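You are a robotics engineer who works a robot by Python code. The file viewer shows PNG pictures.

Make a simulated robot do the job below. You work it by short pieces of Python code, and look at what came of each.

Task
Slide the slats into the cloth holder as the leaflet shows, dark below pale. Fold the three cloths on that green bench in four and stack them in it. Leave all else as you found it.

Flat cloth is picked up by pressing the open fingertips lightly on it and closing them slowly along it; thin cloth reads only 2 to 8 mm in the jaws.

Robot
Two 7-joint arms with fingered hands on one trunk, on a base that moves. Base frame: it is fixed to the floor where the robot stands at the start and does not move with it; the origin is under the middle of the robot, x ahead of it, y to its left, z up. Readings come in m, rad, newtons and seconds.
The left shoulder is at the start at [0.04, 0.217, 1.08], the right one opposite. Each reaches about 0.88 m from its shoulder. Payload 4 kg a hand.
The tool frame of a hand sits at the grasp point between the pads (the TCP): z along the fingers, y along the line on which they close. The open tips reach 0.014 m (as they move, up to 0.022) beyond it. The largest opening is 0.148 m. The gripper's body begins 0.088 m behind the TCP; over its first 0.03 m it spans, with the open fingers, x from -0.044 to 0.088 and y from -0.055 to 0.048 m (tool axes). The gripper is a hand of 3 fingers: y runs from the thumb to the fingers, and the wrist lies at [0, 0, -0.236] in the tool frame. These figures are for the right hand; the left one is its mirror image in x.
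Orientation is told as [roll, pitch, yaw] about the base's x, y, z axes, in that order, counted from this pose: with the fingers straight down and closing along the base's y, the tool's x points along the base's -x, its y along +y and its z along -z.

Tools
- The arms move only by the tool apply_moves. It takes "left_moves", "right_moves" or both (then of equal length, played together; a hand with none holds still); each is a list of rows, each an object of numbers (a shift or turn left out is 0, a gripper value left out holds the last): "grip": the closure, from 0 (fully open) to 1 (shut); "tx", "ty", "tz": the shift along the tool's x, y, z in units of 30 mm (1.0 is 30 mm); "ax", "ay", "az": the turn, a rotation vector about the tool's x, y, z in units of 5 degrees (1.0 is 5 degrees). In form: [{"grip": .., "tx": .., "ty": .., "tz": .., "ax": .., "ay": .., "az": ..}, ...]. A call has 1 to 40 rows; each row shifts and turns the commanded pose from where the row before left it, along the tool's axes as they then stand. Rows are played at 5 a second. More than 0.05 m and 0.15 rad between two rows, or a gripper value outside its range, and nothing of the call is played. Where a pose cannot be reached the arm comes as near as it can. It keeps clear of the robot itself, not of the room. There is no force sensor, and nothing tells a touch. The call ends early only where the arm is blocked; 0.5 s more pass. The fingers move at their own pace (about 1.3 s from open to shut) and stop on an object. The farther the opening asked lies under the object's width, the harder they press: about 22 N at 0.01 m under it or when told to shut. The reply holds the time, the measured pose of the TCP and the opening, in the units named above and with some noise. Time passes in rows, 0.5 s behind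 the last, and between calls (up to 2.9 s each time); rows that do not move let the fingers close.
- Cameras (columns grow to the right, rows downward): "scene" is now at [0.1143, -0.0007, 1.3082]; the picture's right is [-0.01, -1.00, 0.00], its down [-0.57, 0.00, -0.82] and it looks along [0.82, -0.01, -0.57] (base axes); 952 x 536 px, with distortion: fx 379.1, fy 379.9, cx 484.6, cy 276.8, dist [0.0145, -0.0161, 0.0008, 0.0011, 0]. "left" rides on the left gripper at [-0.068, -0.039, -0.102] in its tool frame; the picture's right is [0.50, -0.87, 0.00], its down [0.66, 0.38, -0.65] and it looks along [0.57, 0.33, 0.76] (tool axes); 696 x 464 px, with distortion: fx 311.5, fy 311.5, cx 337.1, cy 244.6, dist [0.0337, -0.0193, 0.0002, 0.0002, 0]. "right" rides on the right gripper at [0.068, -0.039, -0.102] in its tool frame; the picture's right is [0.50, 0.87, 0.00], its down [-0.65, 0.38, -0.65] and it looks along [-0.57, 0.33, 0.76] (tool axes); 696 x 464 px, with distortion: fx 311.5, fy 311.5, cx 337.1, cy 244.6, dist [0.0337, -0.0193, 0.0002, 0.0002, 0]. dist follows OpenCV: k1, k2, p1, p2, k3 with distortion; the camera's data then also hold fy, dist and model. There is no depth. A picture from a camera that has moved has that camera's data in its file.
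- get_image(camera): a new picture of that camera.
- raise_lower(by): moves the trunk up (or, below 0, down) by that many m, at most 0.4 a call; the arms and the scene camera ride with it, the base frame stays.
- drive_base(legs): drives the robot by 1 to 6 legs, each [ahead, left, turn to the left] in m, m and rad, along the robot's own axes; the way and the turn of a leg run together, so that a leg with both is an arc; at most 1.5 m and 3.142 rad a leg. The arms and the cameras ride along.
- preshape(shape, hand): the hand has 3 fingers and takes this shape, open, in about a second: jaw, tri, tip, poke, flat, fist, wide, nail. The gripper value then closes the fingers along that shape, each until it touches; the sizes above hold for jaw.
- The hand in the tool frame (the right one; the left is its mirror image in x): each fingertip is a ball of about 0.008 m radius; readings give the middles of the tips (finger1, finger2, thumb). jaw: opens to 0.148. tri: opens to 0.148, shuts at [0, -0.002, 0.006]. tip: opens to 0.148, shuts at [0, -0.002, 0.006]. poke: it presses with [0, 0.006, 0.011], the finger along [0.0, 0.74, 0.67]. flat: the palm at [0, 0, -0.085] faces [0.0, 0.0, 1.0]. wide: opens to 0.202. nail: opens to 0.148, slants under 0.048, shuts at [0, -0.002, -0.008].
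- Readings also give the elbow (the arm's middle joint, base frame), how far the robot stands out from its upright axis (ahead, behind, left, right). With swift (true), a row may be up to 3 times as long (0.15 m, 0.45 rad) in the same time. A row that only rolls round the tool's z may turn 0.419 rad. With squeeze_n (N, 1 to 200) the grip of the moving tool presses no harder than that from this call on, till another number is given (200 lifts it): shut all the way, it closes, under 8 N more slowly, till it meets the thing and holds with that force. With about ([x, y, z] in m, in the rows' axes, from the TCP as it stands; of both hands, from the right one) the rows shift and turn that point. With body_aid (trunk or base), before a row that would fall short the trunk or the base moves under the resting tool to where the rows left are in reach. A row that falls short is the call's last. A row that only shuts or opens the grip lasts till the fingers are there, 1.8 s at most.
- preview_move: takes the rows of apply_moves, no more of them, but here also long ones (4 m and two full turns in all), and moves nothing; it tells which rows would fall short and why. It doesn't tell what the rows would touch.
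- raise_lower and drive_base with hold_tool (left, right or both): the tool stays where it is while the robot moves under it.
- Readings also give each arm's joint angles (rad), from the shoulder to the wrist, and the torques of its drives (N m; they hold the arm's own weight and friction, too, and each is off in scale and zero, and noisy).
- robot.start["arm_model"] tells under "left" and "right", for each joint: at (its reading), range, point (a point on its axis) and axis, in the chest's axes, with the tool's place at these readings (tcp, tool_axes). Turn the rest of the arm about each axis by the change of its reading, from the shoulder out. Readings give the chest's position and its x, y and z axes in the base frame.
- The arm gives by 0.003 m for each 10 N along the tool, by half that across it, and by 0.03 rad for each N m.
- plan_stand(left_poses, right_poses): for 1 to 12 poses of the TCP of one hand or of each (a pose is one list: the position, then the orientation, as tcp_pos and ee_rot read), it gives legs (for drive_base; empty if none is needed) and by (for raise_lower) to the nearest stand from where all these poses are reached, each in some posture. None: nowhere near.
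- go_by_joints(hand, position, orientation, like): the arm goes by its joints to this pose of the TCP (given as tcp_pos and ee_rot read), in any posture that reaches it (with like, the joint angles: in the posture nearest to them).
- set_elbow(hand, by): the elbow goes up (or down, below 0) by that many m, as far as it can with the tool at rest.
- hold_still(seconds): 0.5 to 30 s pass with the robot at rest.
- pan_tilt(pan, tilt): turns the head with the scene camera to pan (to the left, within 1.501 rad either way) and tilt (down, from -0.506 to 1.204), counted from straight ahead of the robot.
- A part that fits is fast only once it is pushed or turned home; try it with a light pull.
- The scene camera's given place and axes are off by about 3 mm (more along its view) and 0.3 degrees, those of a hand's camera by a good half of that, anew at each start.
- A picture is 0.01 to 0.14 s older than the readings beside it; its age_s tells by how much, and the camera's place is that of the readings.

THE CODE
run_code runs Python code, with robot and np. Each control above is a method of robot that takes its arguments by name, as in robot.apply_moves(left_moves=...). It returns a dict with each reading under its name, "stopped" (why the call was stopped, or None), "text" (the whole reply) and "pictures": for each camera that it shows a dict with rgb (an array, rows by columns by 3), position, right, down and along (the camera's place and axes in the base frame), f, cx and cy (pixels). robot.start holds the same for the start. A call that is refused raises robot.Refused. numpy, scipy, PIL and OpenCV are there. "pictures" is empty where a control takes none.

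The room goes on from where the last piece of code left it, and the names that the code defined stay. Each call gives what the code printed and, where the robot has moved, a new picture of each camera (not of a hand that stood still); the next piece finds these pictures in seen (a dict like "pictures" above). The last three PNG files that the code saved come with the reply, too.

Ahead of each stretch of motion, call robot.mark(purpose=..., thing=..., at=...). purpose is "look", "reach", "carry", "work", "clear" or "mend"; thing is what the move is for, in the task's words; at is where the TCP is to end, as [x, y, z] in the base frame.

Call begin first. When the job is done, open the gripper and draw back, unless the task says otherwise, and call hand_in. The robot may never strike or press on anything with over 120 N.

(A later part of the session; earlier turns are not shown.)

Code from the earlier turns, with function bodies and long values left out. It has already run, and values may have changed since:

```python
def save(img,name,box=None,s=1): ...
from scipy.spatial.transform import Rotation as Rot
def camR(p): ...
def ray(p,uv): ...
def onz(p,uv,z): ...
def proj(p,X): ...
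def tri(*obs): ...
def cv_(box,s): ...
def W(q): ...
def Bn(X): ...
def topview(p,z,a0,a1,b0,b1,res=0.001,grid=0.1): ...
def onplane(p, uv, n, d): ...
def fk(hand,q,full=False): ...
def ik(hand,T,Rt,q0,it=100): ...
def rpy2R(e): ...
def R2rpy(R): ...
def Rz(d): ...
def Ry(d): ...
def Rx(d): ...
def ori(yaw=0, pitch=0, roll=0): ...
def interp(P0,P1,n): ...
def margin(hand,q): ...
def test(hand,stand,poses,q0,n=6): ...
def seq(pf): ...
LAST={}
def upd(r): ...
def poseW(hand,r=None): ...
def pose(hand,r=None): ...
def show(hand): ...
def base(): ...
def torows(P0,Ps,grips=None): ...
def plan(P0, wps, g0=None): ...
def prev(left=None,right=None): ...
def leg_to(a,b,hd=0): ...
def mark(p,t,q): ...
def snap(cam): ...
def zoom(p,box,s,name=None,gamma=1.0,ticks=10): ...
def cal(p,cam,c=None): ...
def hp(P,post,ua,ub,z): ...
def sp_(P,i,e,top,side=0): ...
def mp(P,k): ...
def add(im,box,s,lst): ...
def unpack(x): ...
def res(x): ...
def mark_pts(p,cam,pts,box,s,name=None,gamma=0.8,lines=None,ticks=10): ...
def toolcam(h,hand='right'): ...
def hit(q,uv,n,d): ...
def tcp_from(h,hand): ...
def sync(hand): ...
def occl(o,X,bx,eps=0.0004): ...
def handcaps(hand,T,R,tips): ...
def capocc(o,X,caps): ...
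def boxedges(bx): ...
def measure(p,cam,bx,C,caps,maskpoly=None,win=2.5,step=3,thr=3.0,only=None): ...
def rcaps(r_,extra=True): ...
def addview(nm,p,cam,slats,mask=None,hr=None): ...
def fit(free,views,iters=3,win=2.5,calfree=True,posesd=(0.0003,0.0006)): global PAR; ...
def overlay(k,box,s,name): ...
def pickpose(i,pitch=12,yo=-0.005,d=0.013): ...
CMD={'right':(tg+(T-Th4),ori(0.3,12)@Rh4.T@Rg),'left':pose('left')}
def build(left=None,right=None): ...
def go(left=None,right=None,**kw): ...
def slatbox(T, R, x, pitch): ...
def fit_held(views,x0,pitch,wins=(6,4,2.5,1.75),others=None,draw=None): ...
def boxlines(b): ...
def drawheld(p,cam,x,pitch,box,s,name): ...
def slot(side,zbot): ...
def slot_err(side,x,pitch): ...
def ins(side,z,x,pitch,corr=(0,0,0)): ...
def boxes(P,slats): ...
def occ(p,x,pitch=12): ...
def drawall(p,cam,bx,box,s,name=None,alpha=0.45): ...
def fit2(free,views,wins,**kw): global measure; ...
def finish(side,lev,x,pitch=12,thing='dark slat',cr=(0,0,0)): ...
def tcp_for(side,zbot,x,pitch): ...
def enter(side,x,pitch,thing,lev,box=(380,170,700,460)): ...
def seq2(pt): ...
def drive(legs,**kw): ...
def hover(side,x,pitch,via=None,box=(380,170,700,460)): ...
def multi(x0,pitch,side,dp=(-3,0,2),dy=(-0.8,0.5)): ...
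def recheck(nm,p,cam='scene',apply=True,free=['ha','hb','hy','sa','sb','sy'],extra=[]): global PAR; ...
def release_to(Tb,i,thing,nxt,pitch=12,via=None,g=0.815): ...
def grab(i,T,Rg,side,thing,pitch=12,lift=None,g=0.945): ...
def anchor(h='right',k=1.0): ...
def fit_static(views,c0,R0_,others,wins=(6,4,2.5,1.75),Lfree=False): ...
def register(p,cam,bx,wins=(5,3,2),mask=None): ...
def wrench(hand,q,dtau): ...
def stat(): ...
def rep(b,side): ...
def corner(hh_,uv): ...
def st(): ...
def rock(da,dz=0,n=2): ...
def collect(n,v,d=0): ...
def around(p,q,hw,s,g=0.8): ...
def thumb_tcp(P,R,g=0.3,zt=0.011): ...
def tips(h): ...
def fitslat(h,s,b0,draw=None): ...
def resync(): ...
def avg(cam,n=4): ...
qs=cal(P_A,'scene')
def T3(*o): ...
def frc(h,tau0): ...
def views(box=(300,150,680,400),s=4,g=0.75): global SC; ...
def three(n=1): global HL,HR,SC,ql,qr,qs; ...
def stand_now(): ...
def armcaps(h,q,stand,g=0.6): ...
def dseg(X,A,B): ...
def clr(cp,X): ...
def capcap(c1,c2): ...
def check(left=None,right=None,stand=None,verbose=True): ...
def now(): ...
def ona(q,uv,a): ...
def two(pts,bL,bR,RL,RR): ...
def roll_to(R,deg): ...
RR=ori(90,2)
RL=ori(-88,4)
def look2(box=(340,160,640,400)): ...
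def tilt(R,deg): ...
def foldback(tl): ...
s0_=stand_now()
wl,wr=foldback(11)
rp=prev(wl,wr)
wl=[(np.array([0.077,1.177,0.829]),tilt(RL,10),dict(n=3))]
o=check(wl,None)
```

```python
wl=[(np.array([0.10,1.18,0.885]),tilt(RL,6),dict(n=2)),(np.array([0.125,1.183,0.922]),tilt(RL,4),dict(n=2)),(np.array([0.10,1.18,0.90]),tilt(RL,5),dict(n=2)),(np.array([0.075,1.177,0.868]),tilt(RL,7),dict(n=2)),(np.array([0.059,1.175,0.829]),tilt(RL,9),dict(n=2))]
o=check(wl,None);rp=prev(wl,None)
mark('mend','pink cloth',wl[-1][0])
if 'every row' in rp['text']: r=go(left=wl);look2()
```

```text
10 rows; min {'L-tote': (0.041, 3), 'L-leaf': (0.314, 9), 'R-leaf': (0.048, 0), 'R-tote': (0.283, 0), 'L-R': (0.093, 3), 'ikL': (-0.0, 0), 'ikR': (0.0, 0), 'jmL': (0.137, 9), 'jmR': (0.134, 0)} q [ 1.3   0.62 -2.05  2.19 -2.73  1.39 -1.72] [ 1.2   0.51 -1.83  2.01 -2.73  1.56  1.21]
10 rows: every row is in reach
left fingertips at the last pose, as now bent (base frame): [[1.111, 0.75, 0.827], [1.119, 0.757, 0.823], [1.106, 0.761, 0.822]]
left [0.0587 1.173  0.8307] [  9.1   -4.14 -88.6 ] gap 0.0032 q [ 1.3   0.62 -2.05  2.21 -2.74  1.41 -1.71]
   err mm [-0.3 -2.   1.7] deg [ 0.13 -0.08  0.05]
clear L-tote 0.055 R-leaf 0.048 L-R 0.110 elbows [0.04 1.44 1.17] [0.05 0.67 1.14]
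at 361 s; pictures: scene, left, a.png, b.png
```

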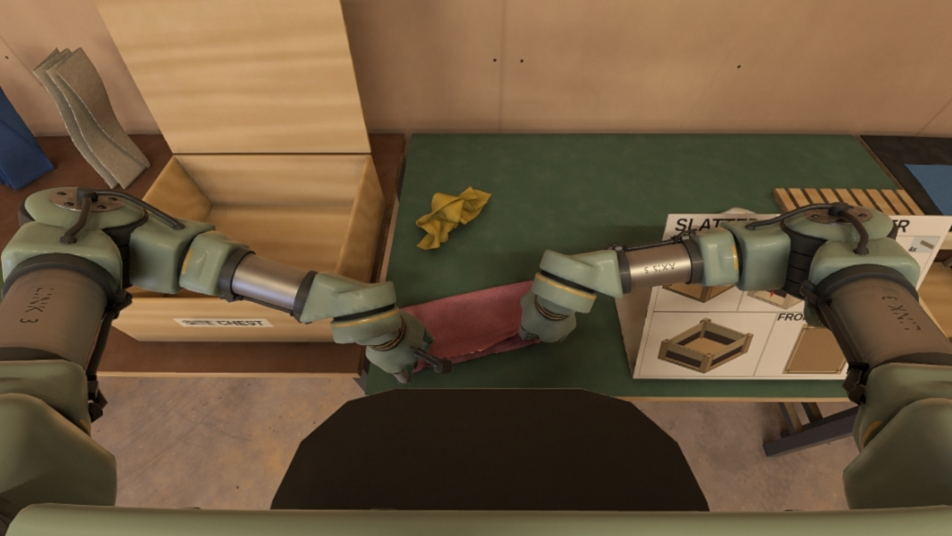

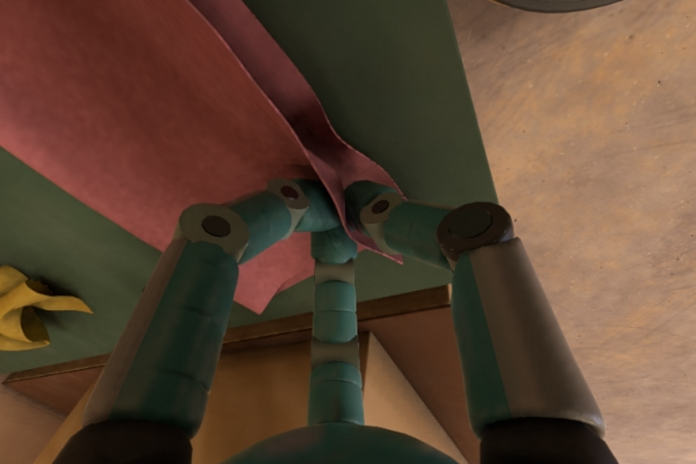

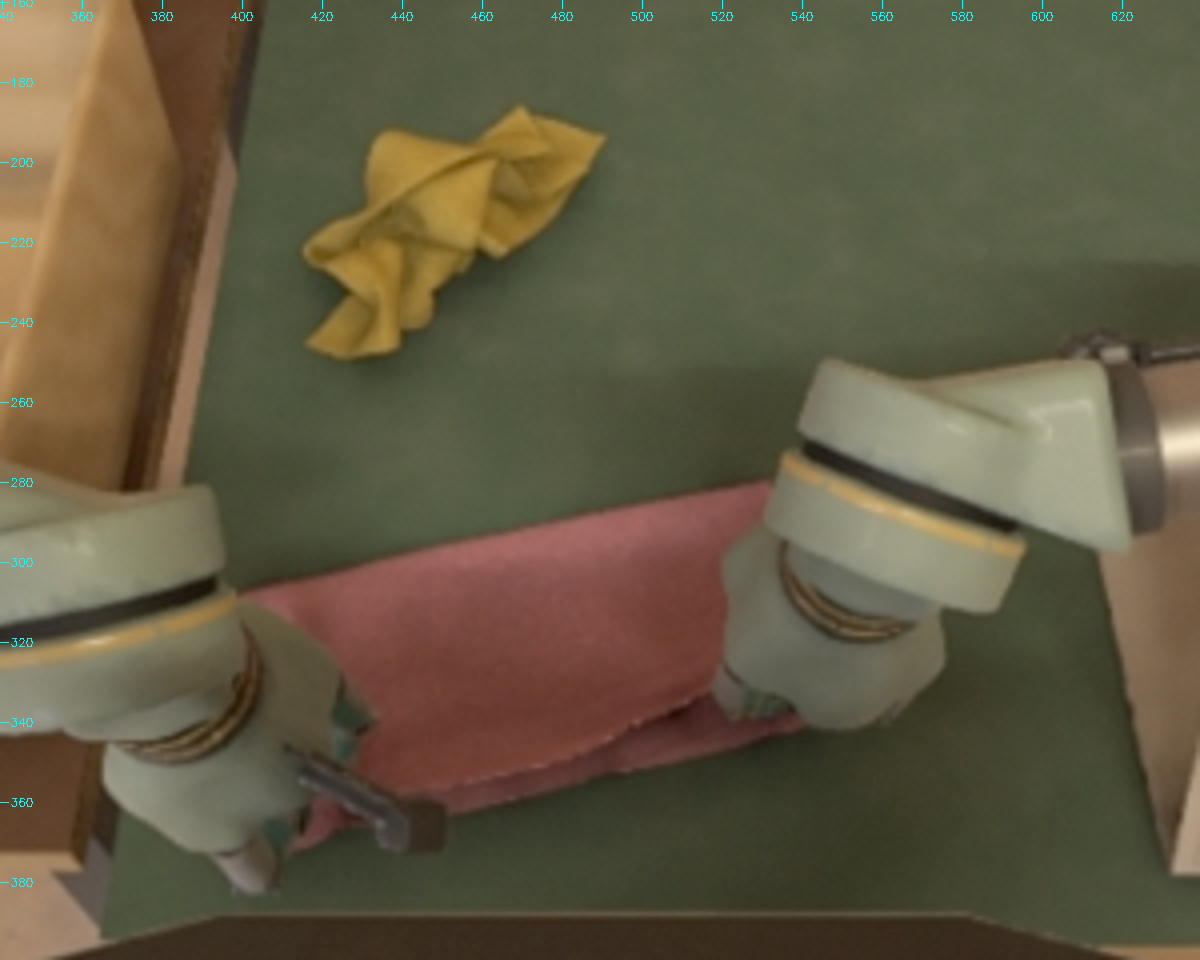

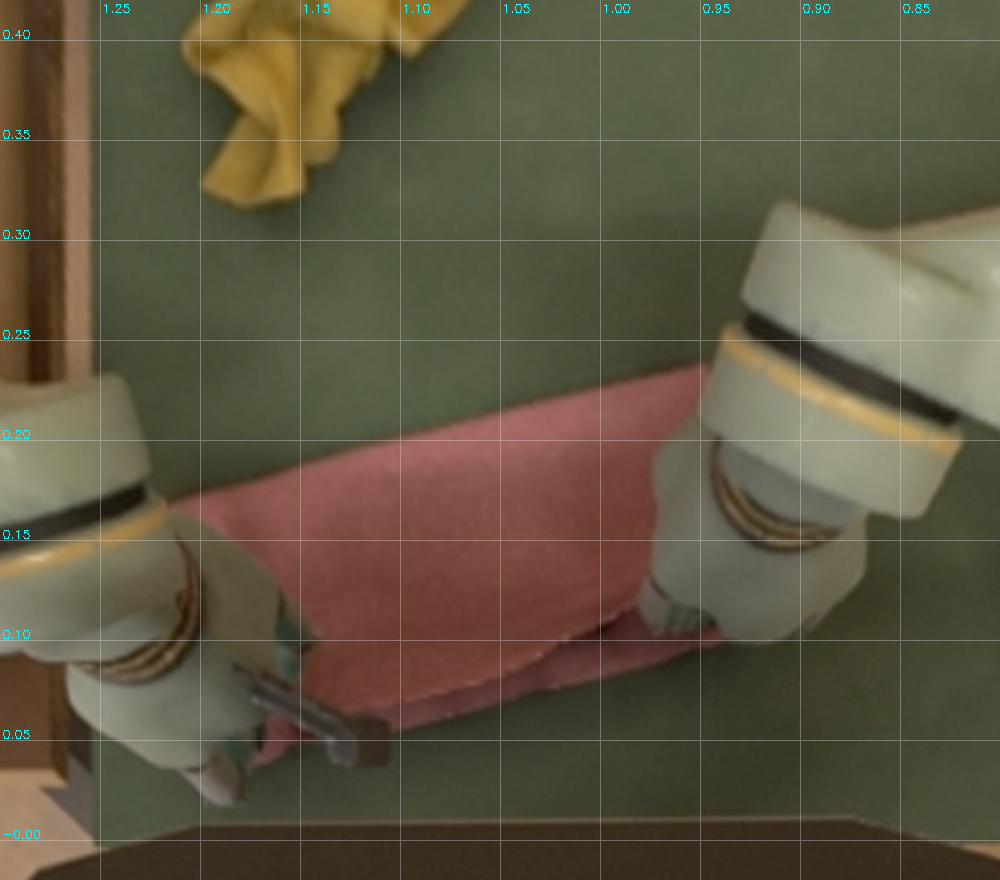

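```python
TLn,RLn=CMD['left'];TRn,RRn=CMD['right']
wl=[(None,None,dict(n=3,g=0.78)),(TLn+[-0.002,0.004,0.03],None,dict(n=2)),(np.array([0.09,1.27,1.04]),ori(-60,10),dict(n=6,g=0.6))]
wr=[(None,None,dict(n=3,g=0.78)),(TRn+[-0.008,-0.004,0.03],None,dict(n=2)),(np.array([0.15,0.96,0.96]),ori(115,8),dict(n=6,g=0.6))]
wl[2:]=[(np.array([0.075,1.2,0.97]),ori(-75,6),dict(n=3)),(np.array([0.09,1.29,1.04]),ori(-60,10),dict(n=3,g=0.6))]
o=check(wl,wr);rp=prev(wl,wr)
mark('clear','pink cloth',wr[-1][0])
if 'every row' in rp['text'] and o[:,[0,2]].min()>0.02: r=go(left=wl,right=wr);look2()
```

```text
11 rows; min {'L-tote': (0.031, 6), 'L-leaf': (0.314, 0), 'R-leaf': (0.046, 0), 'R-tote': (0.279, 2), 'L-R': (0.11, 0), 'ikL': (-0.0, 0), 'ikR': (-0.0, 0), 'jmL': (0.136, 0), 'jmR': (0.143, 0)} q [ 1.74  1.09 -1.78  2.26 -2.02  1.55 -1.92] [ 1.49  0.51 -1.72  1.84 -2.05  1.55  0.44]
11 rows: every row is in reach
left fingertips at the last pose, as now bent (base frame): [[1.202, 0.829, 1.039], [1.205, 0.838, 1.034], [1.192, 0.836, 1.035]]
right fingertips at the last pose, as now bent (base frame): [[1.068, 0.524, 0.953], [1.071, 0.533, 0.954], [1.083, 0.527, 0.953]]
left [0.0875 1.2896 1.0387] [ -0.13 -10.14 -60.19] gap 0.0576 q [ 1.72  1.1  -1.74  2.28 -2.03  1.58 -1.92]
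   err mm [-2.5 -0.4 -1.3] deg [-0.19  0.04 -0.21]
right [0.1507 0.9608 0.9597] [ -0.03  -8.29 114.8 ] gap 0.0591 q [ 1.49  0.52 -1.69  1.86 -2.06  1.57  0.44]
   err mm [ 0.7  0.8 -0.3] deg [ 0.28  0.09 -0.2 ]
clear L-tote 0.069 R-leaf 0.100 L-R 0.218 elbows [-0.07  1.57  1.29] [0.07 0.67 1.24]
at 370 s; pictures: scene, right, left, a.png, b.png
```

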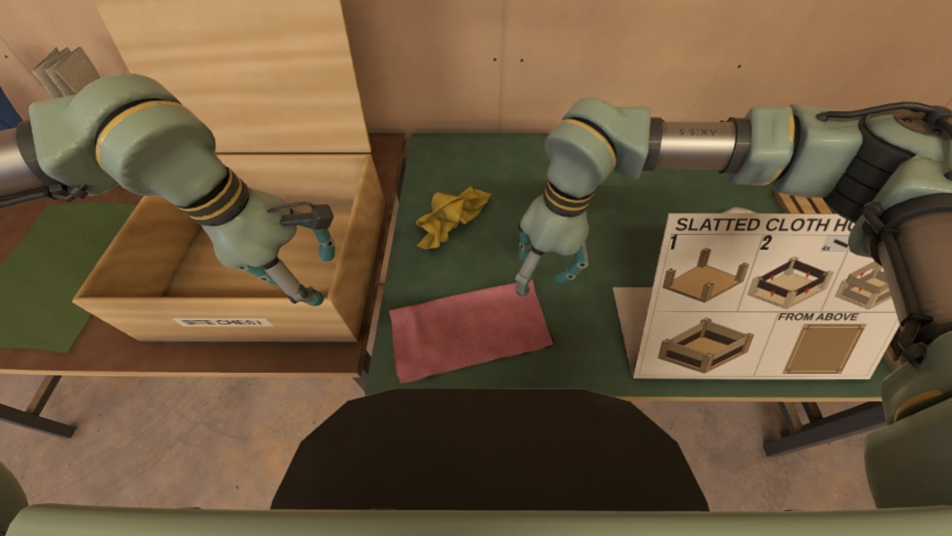

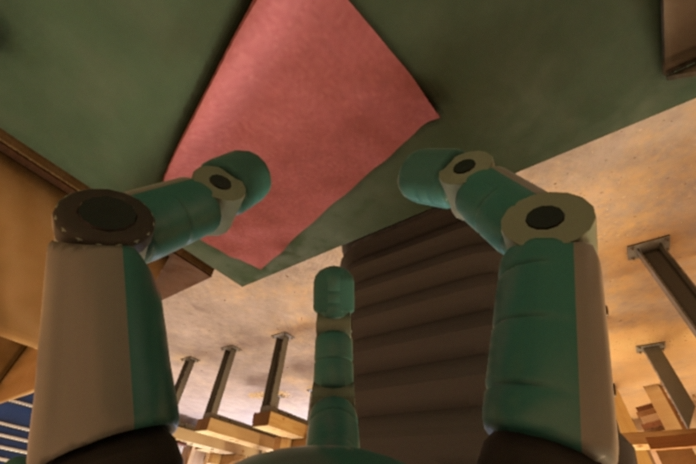

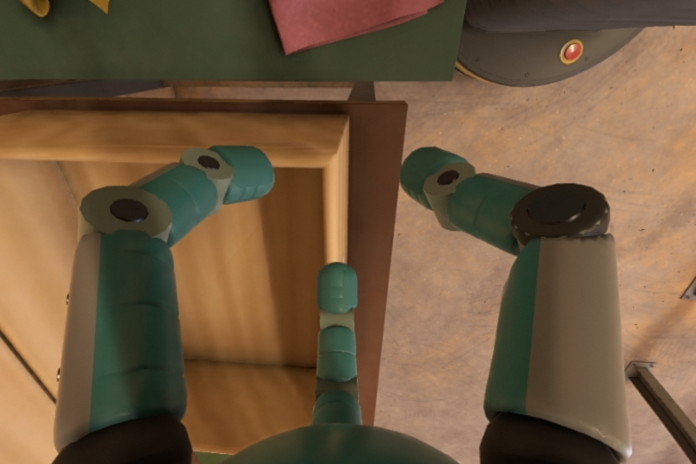

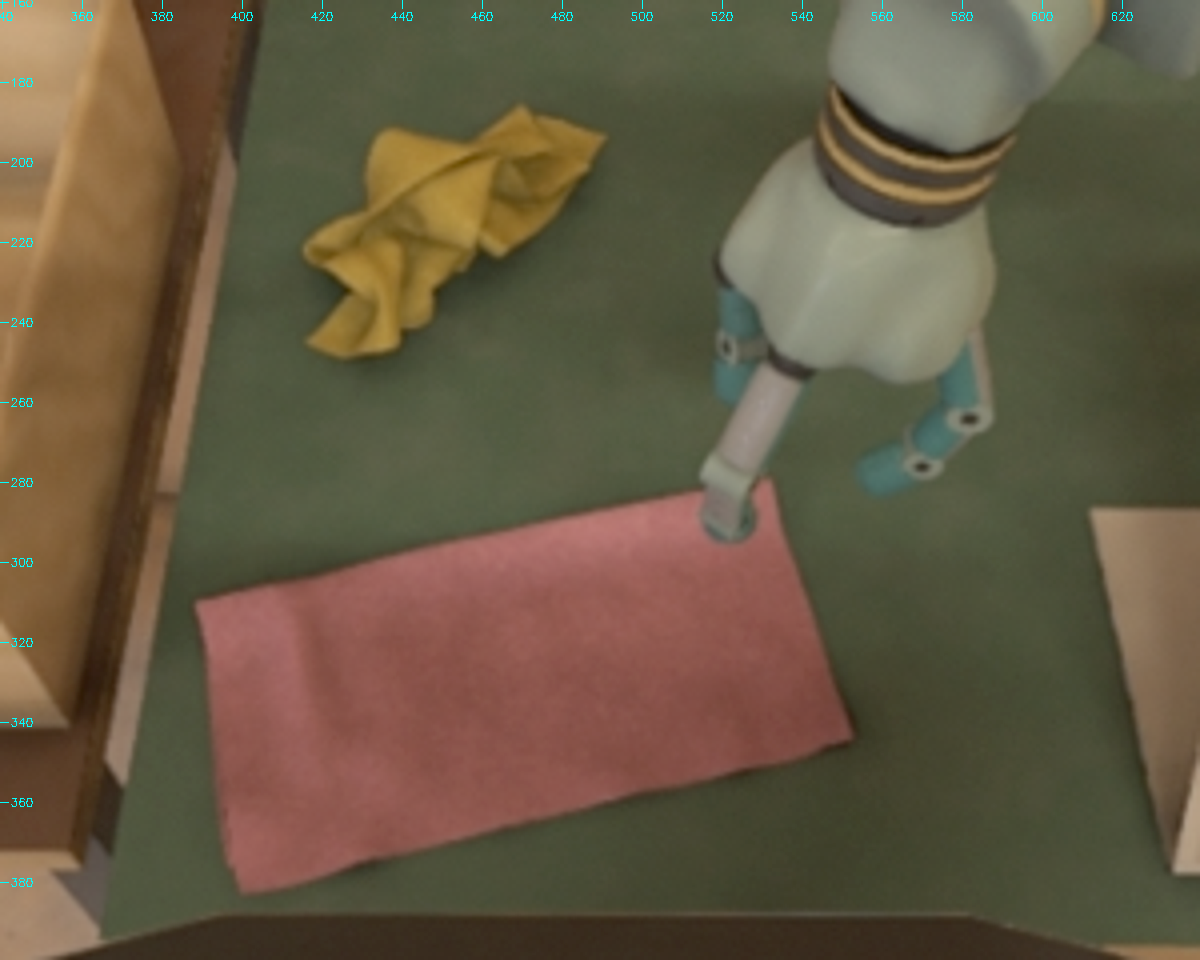

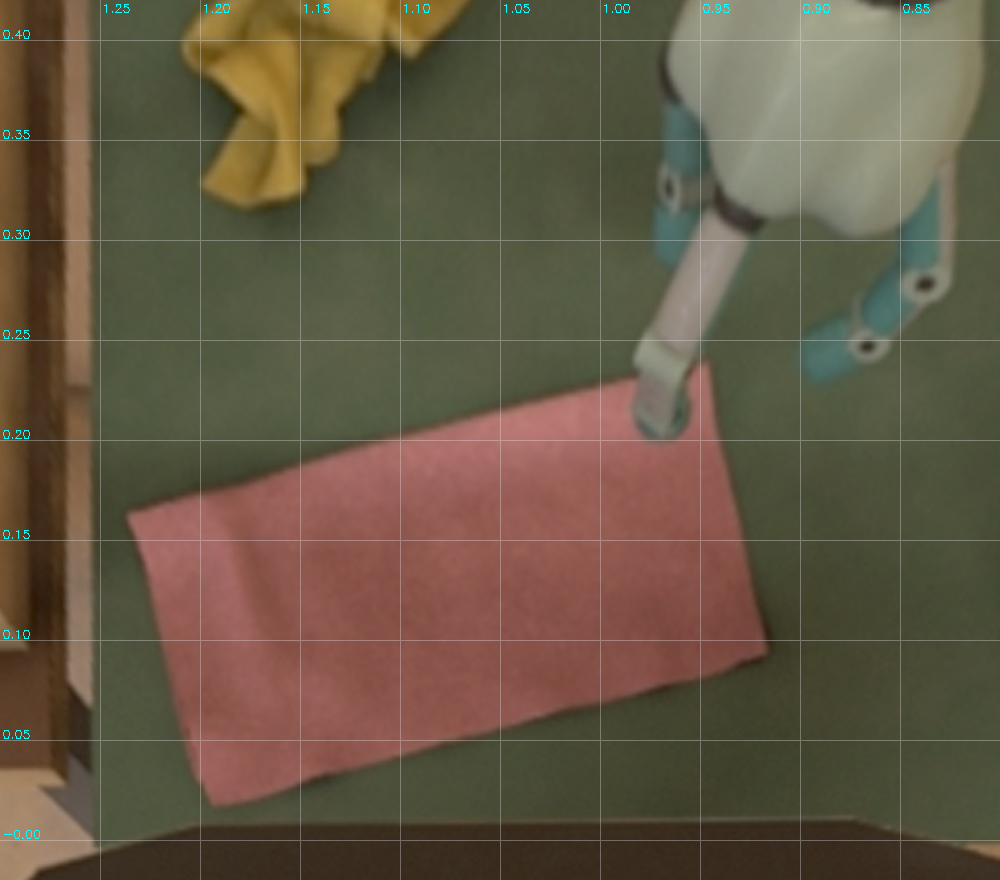

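```python
def rr(g): return 0.008+0.074*(1-g)
def leanR(psi,phi,lam):  # body leans by lam toward direction phi
    ax=np.array([-np.sin(np.radians(phi)),np.cos(np.radians(phi)),0]);return Rot.from_rotvec(ax*np.radians(lam)).as_matrix()@ori(psi,0)
def lean_tcp(M,psi,phi,lam,g,rmin=0.012):
    e=ori(psi,0).T@np.array([np.cos(np.radians(phi)),np.sin(np.radians(phi)),0])
    return np.array(M)-leanR(psi,phi,lam)@(0.5*max(rr(g),rmin)*e+np.array([0,0,0.006]))
cs=np.array([Bn(onz(qs,u,0.807)) for u in[(388.5,310),(532.5,279),(552.7,344),(399.5,382)]]);print(cs.round(4),cs.mean(0))
print(np.linalg.norm(cs-np.roll(cs,1,0),axis=1))
M=np.r_[cs.mean(0)[:2]+[0.001,0.001],0.8115];phi=15;psi=45;lam=25;g0=0.58
Rq=leanR(psi,phi,lam);print(Rq[:,2])
T0=lean_tcp(M,psi,phi,lam,g0)
wr=[(T0+[0,0,0.045],Rq,dict(g=g0,w=0.145)),(T0,Rq,dict(n=3))]
o=check(None,wr);rp=prev(None,wr)
print([ (T0+Rq@np.array([rr(g0)*np.cos(t),rr(g0)*np.sin(t),0.006])).round(4) for t in np.radians([30,150,270])])
```

```text
[[0.161  1.2352 0.807 ]
 [0.2368 0.9463 0.807 ]
 [0.0919 0.9174 0.807 ]
 [0.0174 1.1939 0.807 ]] [0.1268 1.0732 0.807 ]
[0.1493 0.2987 0.1477 0.2863]
[-0.4082 -0.1094 -0.9063]
13 rows; min {'L-tote': (0.069, 0), 'L-leaf': (0.438, 0), 'R-leaf': (0.07, 6), 'R-tote': (0.14, 10), 'L-R': (0.109, 9), 'ikL': (0.0, 0), 'ikR': (-0.0, 0), 'jmL': (0.234, 0), 'jmR': (0.362, 12)} q [ 1.72  1.1  -1.74  2.28 -2.03  1.58 -1.92] [ 1.2  -0.04 -1.75  1.04 -2.07  1.86  1.3 ]
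13 rows: every row is in reach
right fingertips at the last pose, as now bent (base frame): [[1.069, 0.65, 0.837], [1.128, 0.666, 0.812], [1.107, 0.605, 0.813]]
[array([0.0765, 1.0605, 0.8363]), array([0.119 , 1.1069, 0.8115]), array([0.1365, 1.0415, 0.8115])]
at 370 s; pictures: scene
```

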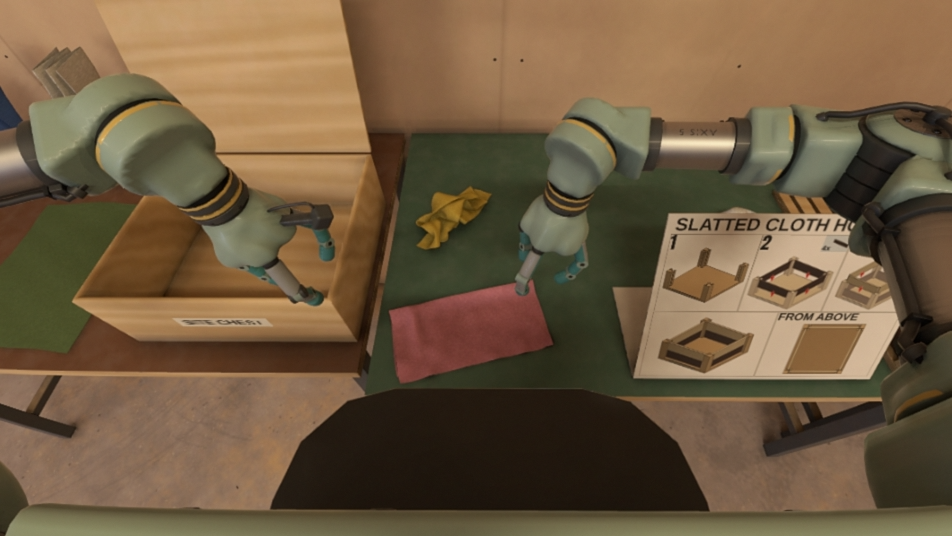

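```python
mark('reach','pink cloth',T0)
r=go(right=wr);now();print(tips('right').round(4),LAST['right_joint torques'])
tauR=np.array(LAST['right_joint torques']);three()
zoom(SC,(370,240,600,400),5,'a.png',0.75,20);save(HR['rgb'],'b.png',s=2)
```

```text
right [0.1137 1.0716 0.825 ] [13.24 21.72 47.28] gap 0.0617 q [ 1.21 -0.03 -1.75  1.07 -2.06  1.86  1.32]
   err mm [ 0.6  1.3 -0.2] deg [-0.11  0.25 -0.26]
clear L-tote 0.069 R-leaf 0.078 L-R 0.115 elbows [-0.07  1.57  1.29] [0.08 0.87 1.13]
[[0.0782 1.0625 0.8359]
 [0.1197 1.1068 0.812 ]
 [0.137  1.0427 0.8111]] [23.87, -3.3, 4.99, 1.92, 0.24, 0.27, 0.07]
at 373 s; pictures: scene, right, a.png, b.png
```

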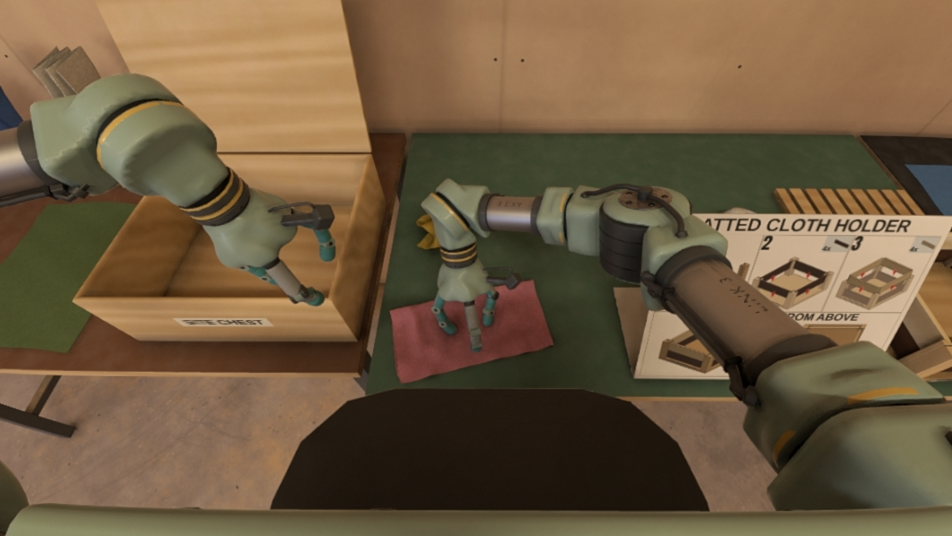

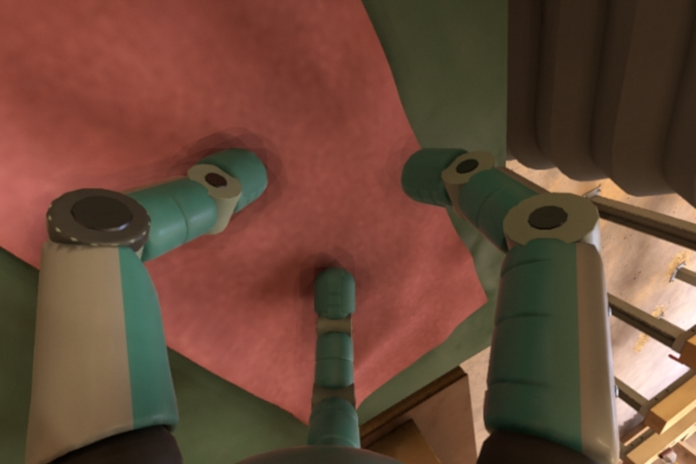

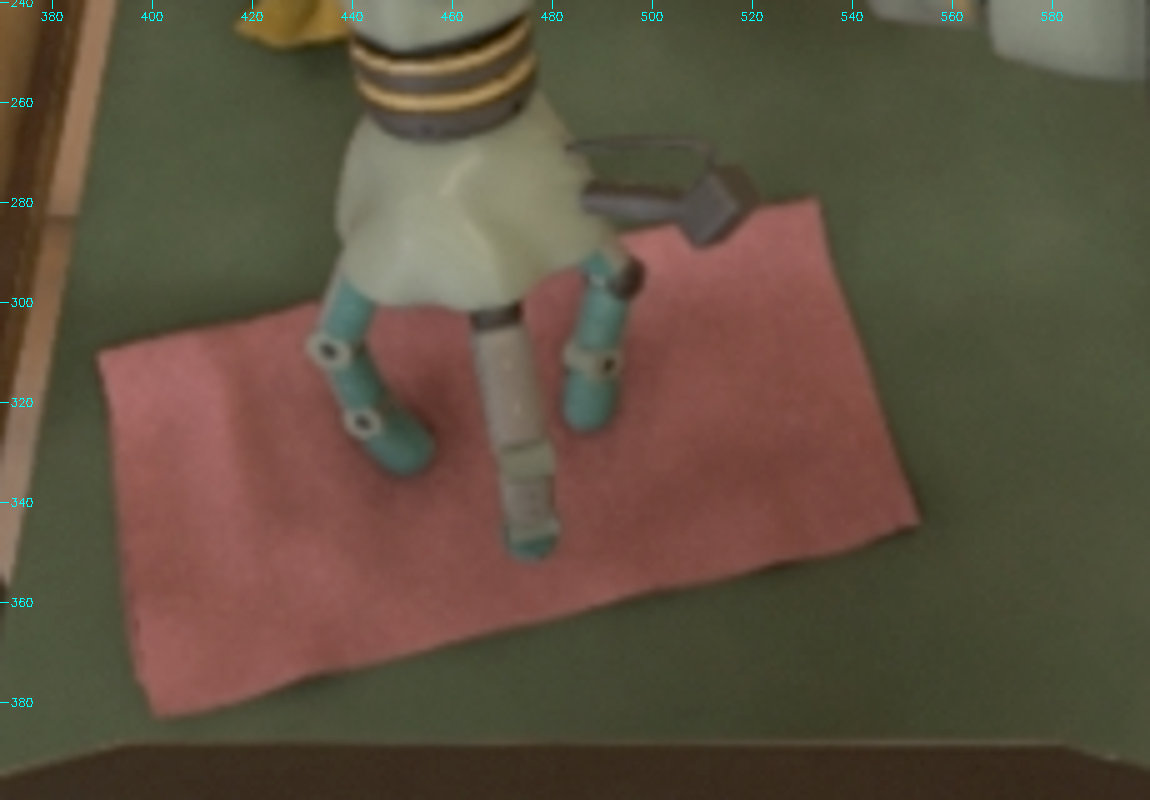

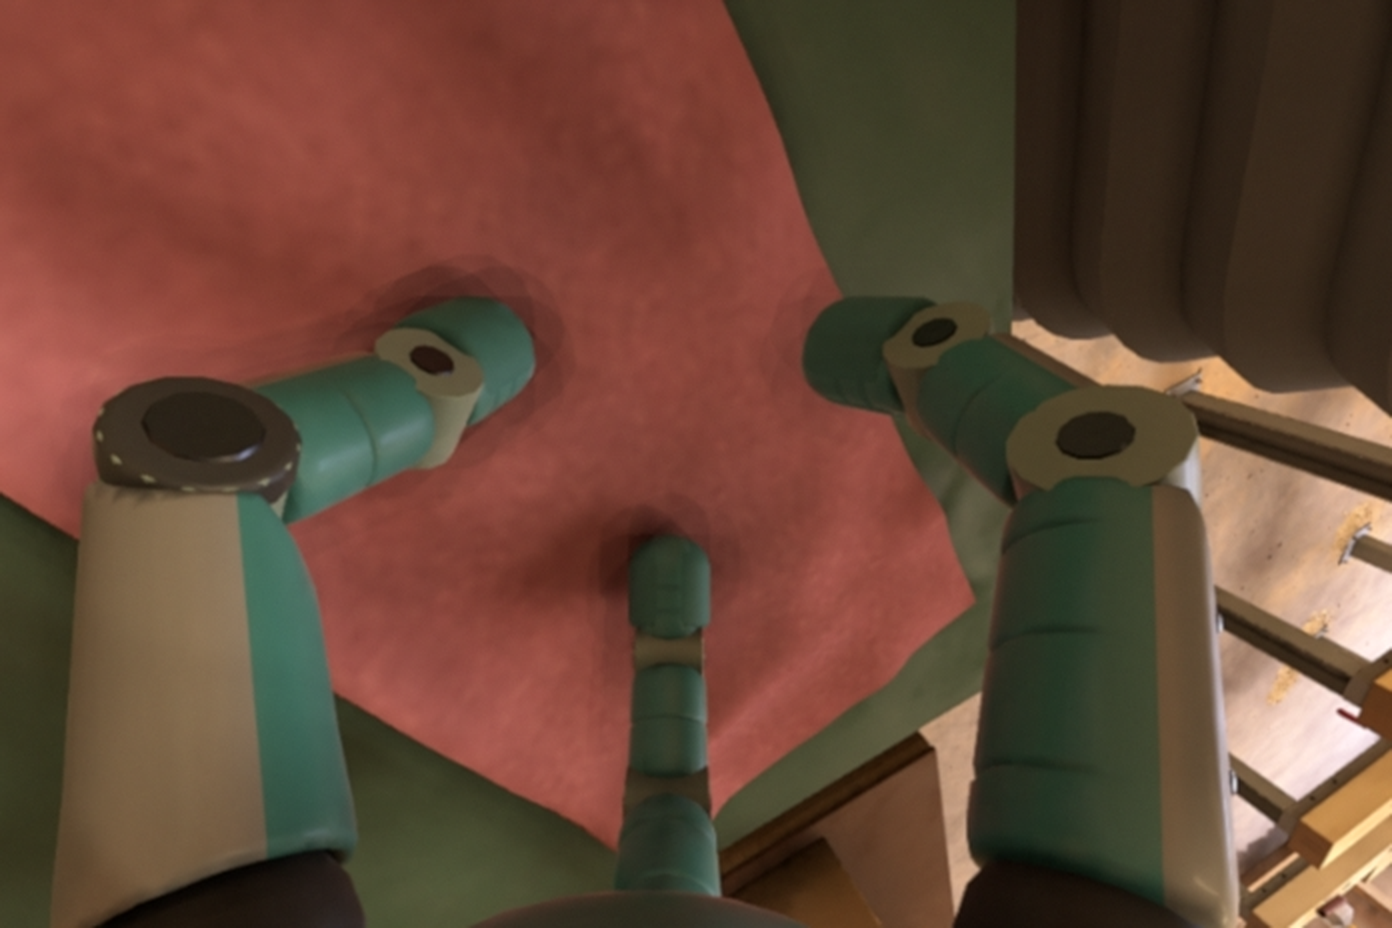

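```python
M[2]=0.8085
r=go(right=[(lean_tcp(M,psi,phi,lam,g0),Rq,dict(n=2))]);print(frc('right',tauR),tips('right').round(4))
r=go(right=[(lean_tcp(M,psi,phi,lam,0.78),Rq,dict(n=4,g=0.78))]);print(frc('right',tauR),tips('right').round(4),LAST['right_fingertips'])
three();zoom(SC,(370,240,600,400),5,'a.png',0.75,20);save(HR['rgb'],'b.png',s=2)
```

```text
right [0.113  1.0714 0.8227] [13.15 21.53 47.15] gap 0.0614 q [ 1.21 -0.03 -1.75  1.07 -2.06  1.85  1.32]
   err mm [-0.1  1.1  0.5] deg [-0.03  0.06 -0.36]
[ 0.1  2.1 -6. ] [[0.0775 1.0624 0.8334]
 [0.1191 1.1066 0.8097]
 [0.1363 1.0425 0.8088]]
right [0.119  1.0736 0.8198] [13.27 21.65 47.27] gap 0.0323 q [ 1.2  -0.05 -1.76  1.02 -2.06  1.85  1.29]
   err mm [-0.6  1.6  0.7] deg [-0.04  0.22 -0.29]
[ 1.1 -1.3 -0.3] [[0.095  1.0672 0.8247]
 [0.1225 1.0945 0.8106]
 [0.1311 1.057  0.8105]] [[0.0213, 0.0122, 0.0062], [-0.0199, 0.0109, 0.0046], [0.0003, -0.0219, 0.0052]]
at 375 s; pictures: scene, right, a.png, b.png
```

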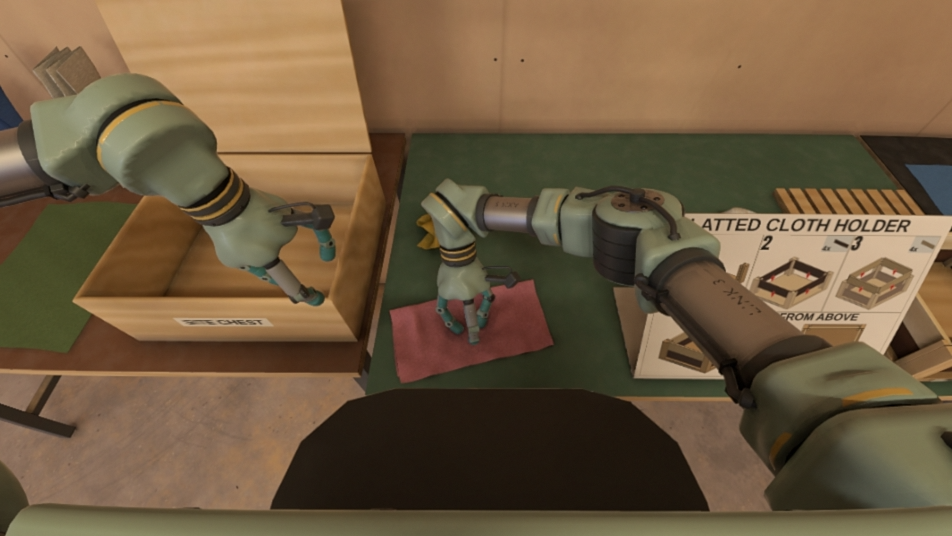

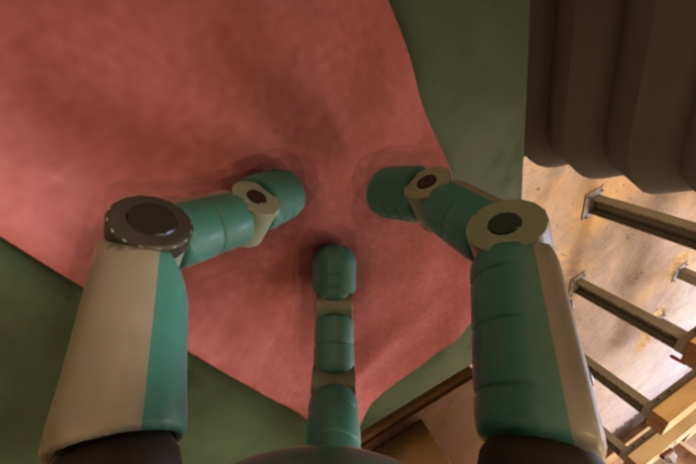

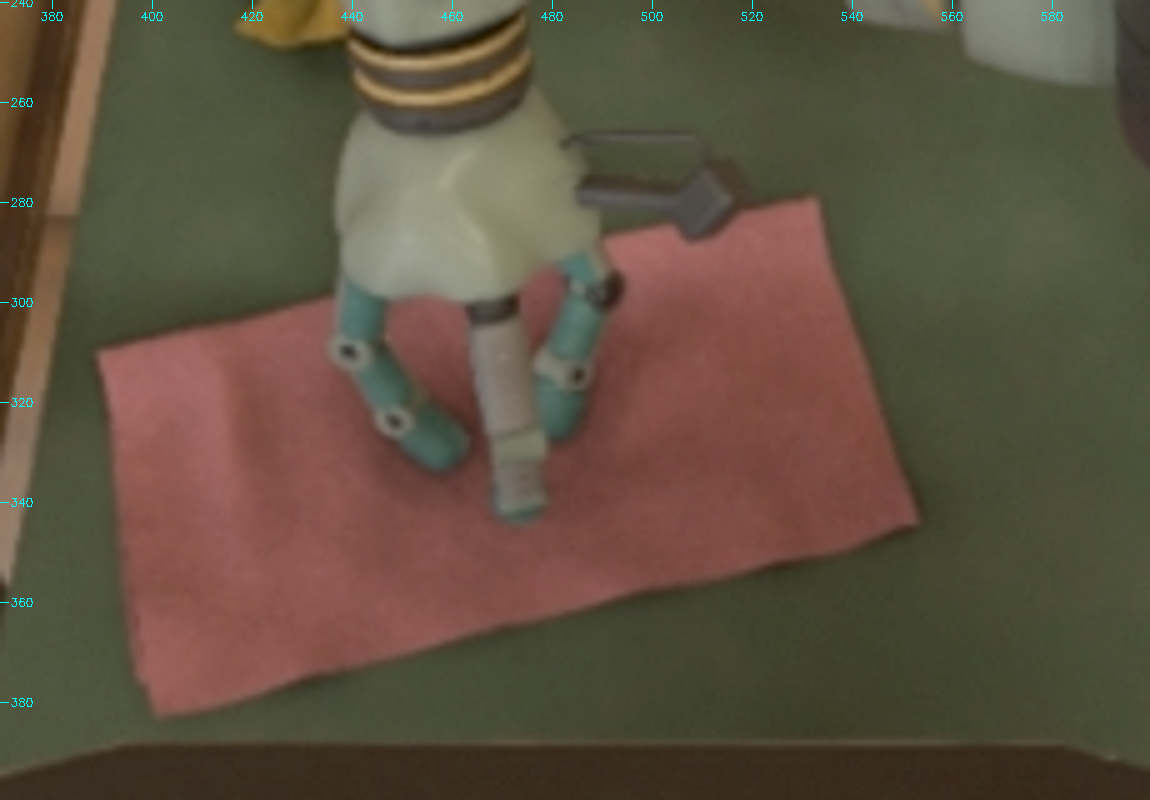

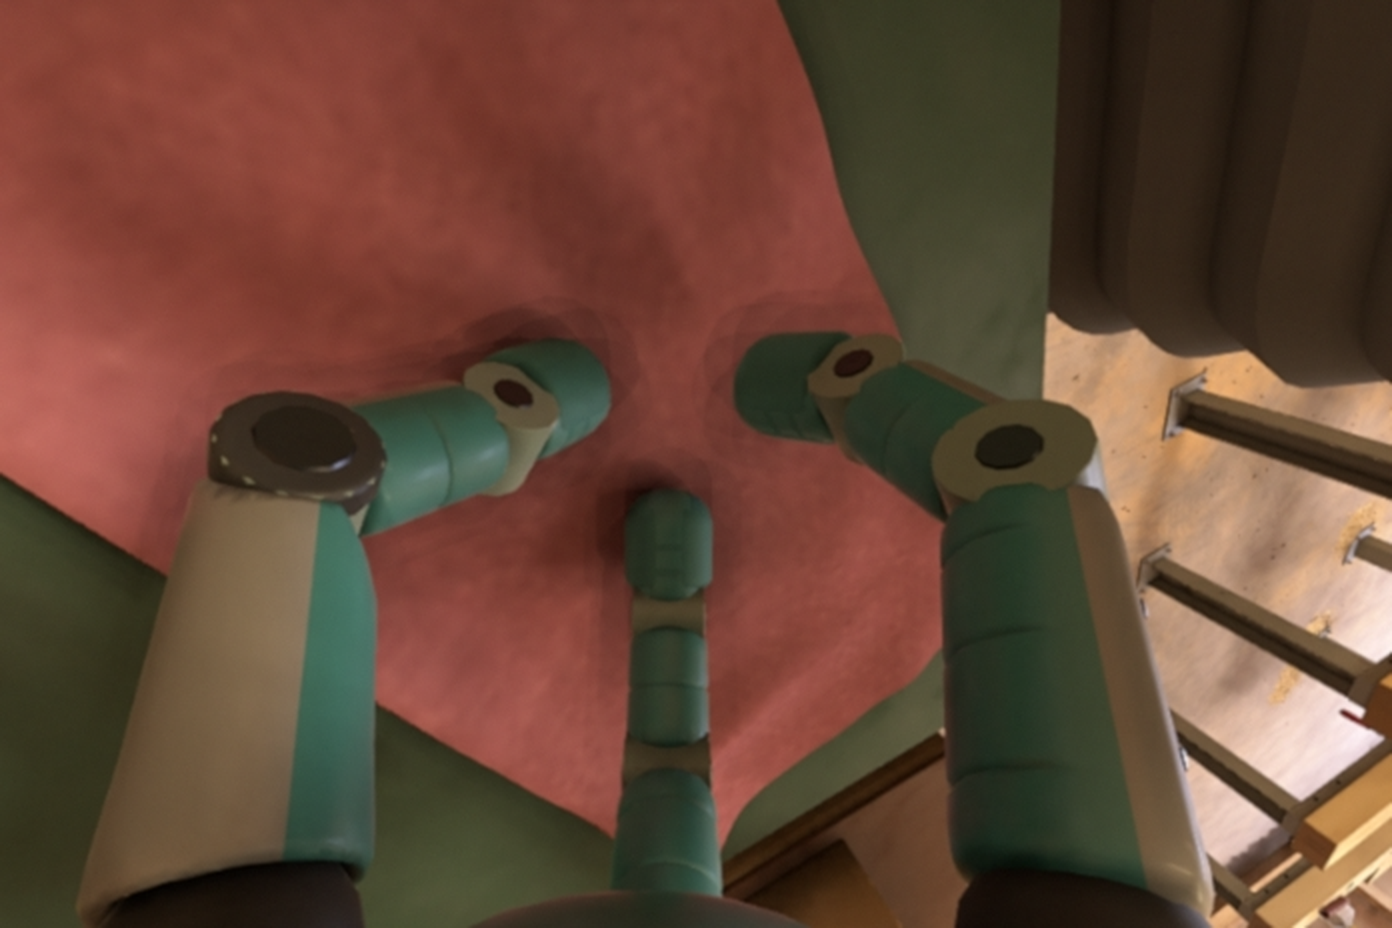

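```python
mark('mend','pink cloth',T0)
M[2]=0.814;g0=0.55
r=go(right=[(lean_tcp(M,psi,phi,lam,0.78),Rq,dict(n=1)),(lean_tcp(M,psi,phi,lam,g0),Rq,dict(n=3,g=g0))]);tauR=np.array(LAST['right_joint torques']);print(tips('right').round(4),LAST['right_fingertips'])
for z in(0.8075,0.804):
    M[2]=z;r=go(right=[(lean_tcp(M,psi,phi,lam,g0),Rq,dict(n=2))]);print(z,frc('right',tauR),tips('right').round(4),LAST['right_fingertips'])
three();save(HR['rgb'],'b.png',s=2)
```

```text
right [0.1116 1.0707 0.8284] [13.19 21.61 47.28] gap 0.0638 q [ 1.22 -0.02 -1.75  1.09 -2.06  1.86  1.33]
   err mm [-0.6  0.6  0.3] deg [-0.07  0.14 -0.25]
[[0.0735 1.061  0.8401]
 [0.1183 1.1083 0.8144]
 [0.1351 1.0417 0.8145]] [[0.0349, 0.0206, 0.0062], [-0.0351, 0.0198, 0.0059], [-0.0002, -0.0394, 0.0061]]
right [0.1121 1.0702 0.8246] [13.23 21.67 47.11] gap 0.0644 q [ 1.21 -0.03 -1.76  1.08 -2.06  1.85  1.33]
   err mm [-0.   0.2  2.9] deg [-0.08  0.21 -0.43]
0.8075 [ 0.6  3.8 -6.7] [[0.0733 1.0599 0.8364]
 [0.1189 1.1078 0.8105]
 [0.1356 1.0411 0.8106]] [[0.0359, 0.0205, 0.0064], [-0.0351, 0.0198, 0.0059], [-0.0002, -0.0394, 0.0061]]
right [0.1128 1.0714 0.8219] [13.02 21.63 46.86] gap 0.0667 q [ 1.21 -0.03 -1.76  1.07 -2.06  1.85  1.33]
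   err mm [0.7 1.4 3.7] deg [-0.19  0.04 -0.6 ]
0.804 [  1.1   5.6 -13.8] [[0.074  1.0612 0.8336]
 [0.1198 1.1095 0.8087]
 [0.1366 1.0425 0.8091]] [[0.0359, 0.0205, 0.0064], [-0.0351, 0.0204, 0.005], [-0.0002, -0.0392, 0.005]]
at 378 s; pictures: scene, right, b.png
```

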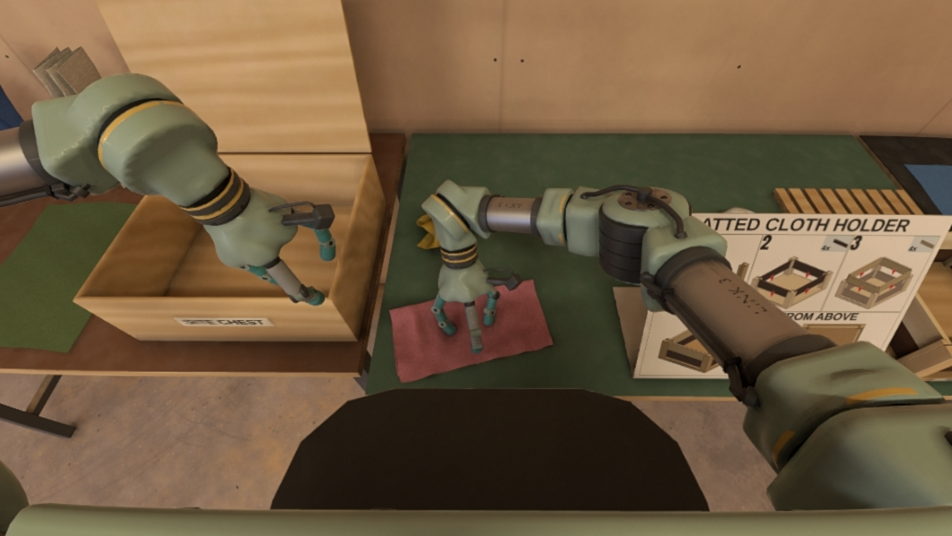

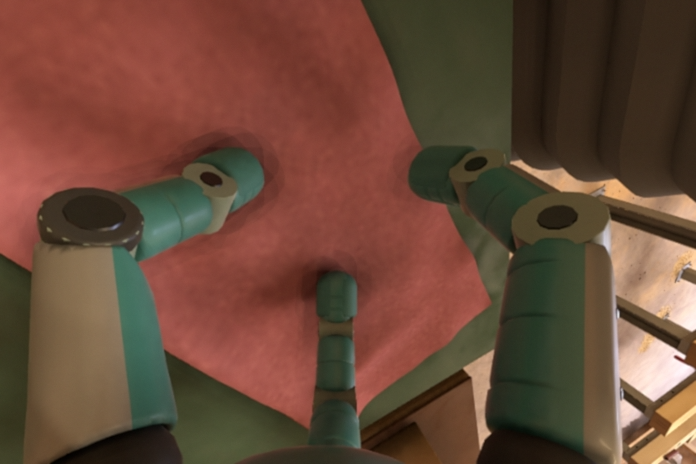

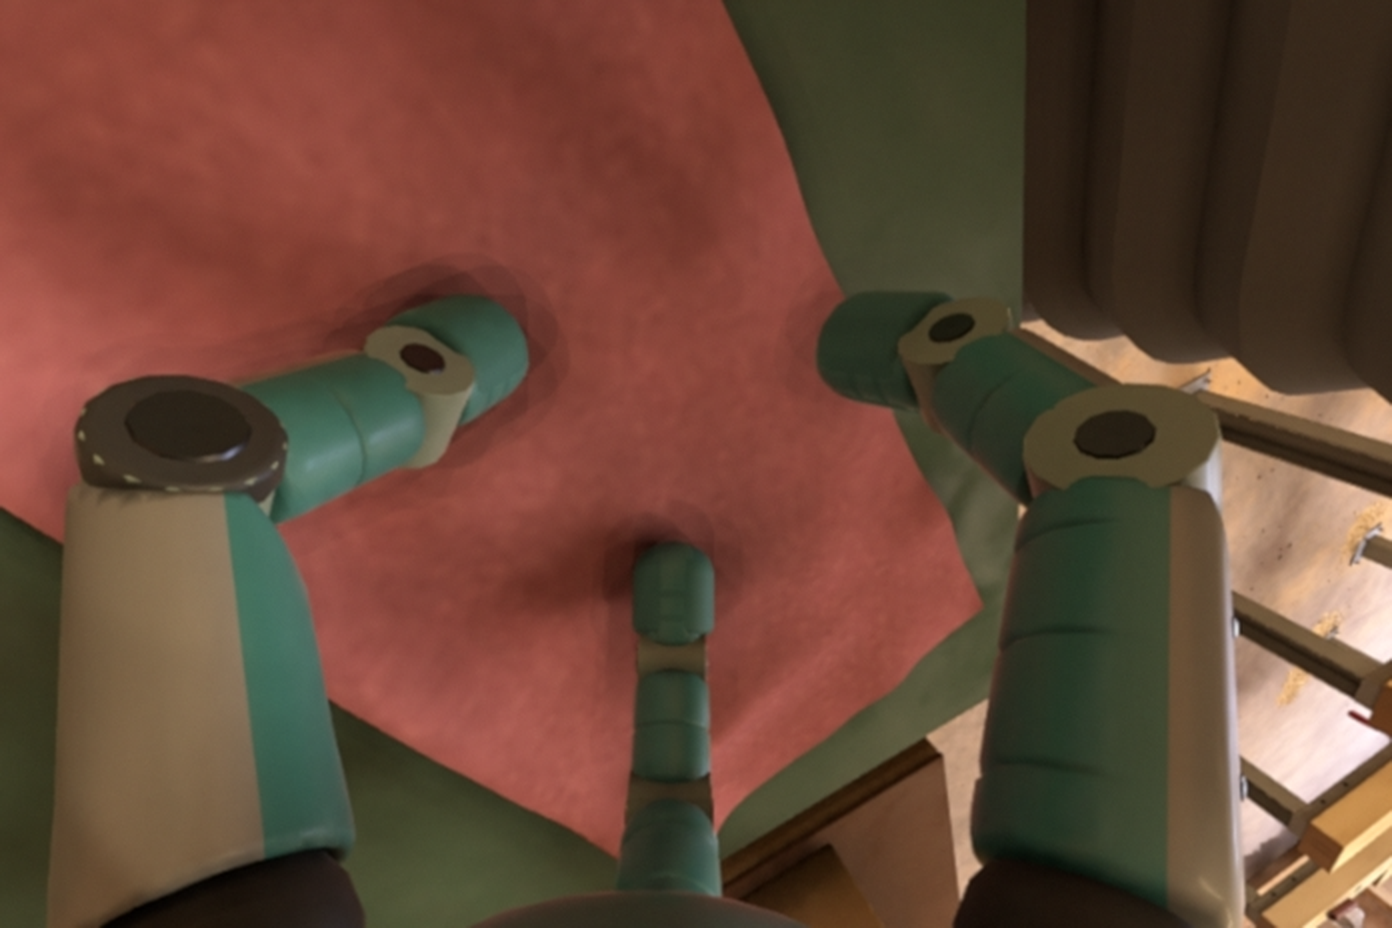

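```python
M[2]=0.805
r=go(right=[(lean_tcp(M,psi,phi,lam,0.70),Rq,dict(n=6,g=0.70))]);print(frc('right',tauR),tips('right').round(4),LAST['right_fingertips'])
three();zoom(SC,(370,240,600,400),5,'a.png',0.75,20);save(HR['rgb'],'b.png',s=2)
```

```text
right [0.1154 1.0731 0.8207] [13.24 21.58 47.24] gap 0.0427 q [ 1.21 -0.04 -1.76  1.03 -2.06  1.85  1.3 ]
   err mm [-1.6  1.8  3.9] deg [-0.01  0.16 -0.3 ]
[ 3.3  2.1 -8.2] [[0.0869 1.0658 0.8277]
 [0.1187 1.0994 0.809 ]
 [0.1313 1.0519 0.8093]] [[0.0255, 0.0149, 0.0062], [-0.0244, 0.0143, 0.0064], [0.0002, -0.0282, 0.006]]
at 381 s; pictures: scene, right, a.png, b.png
```

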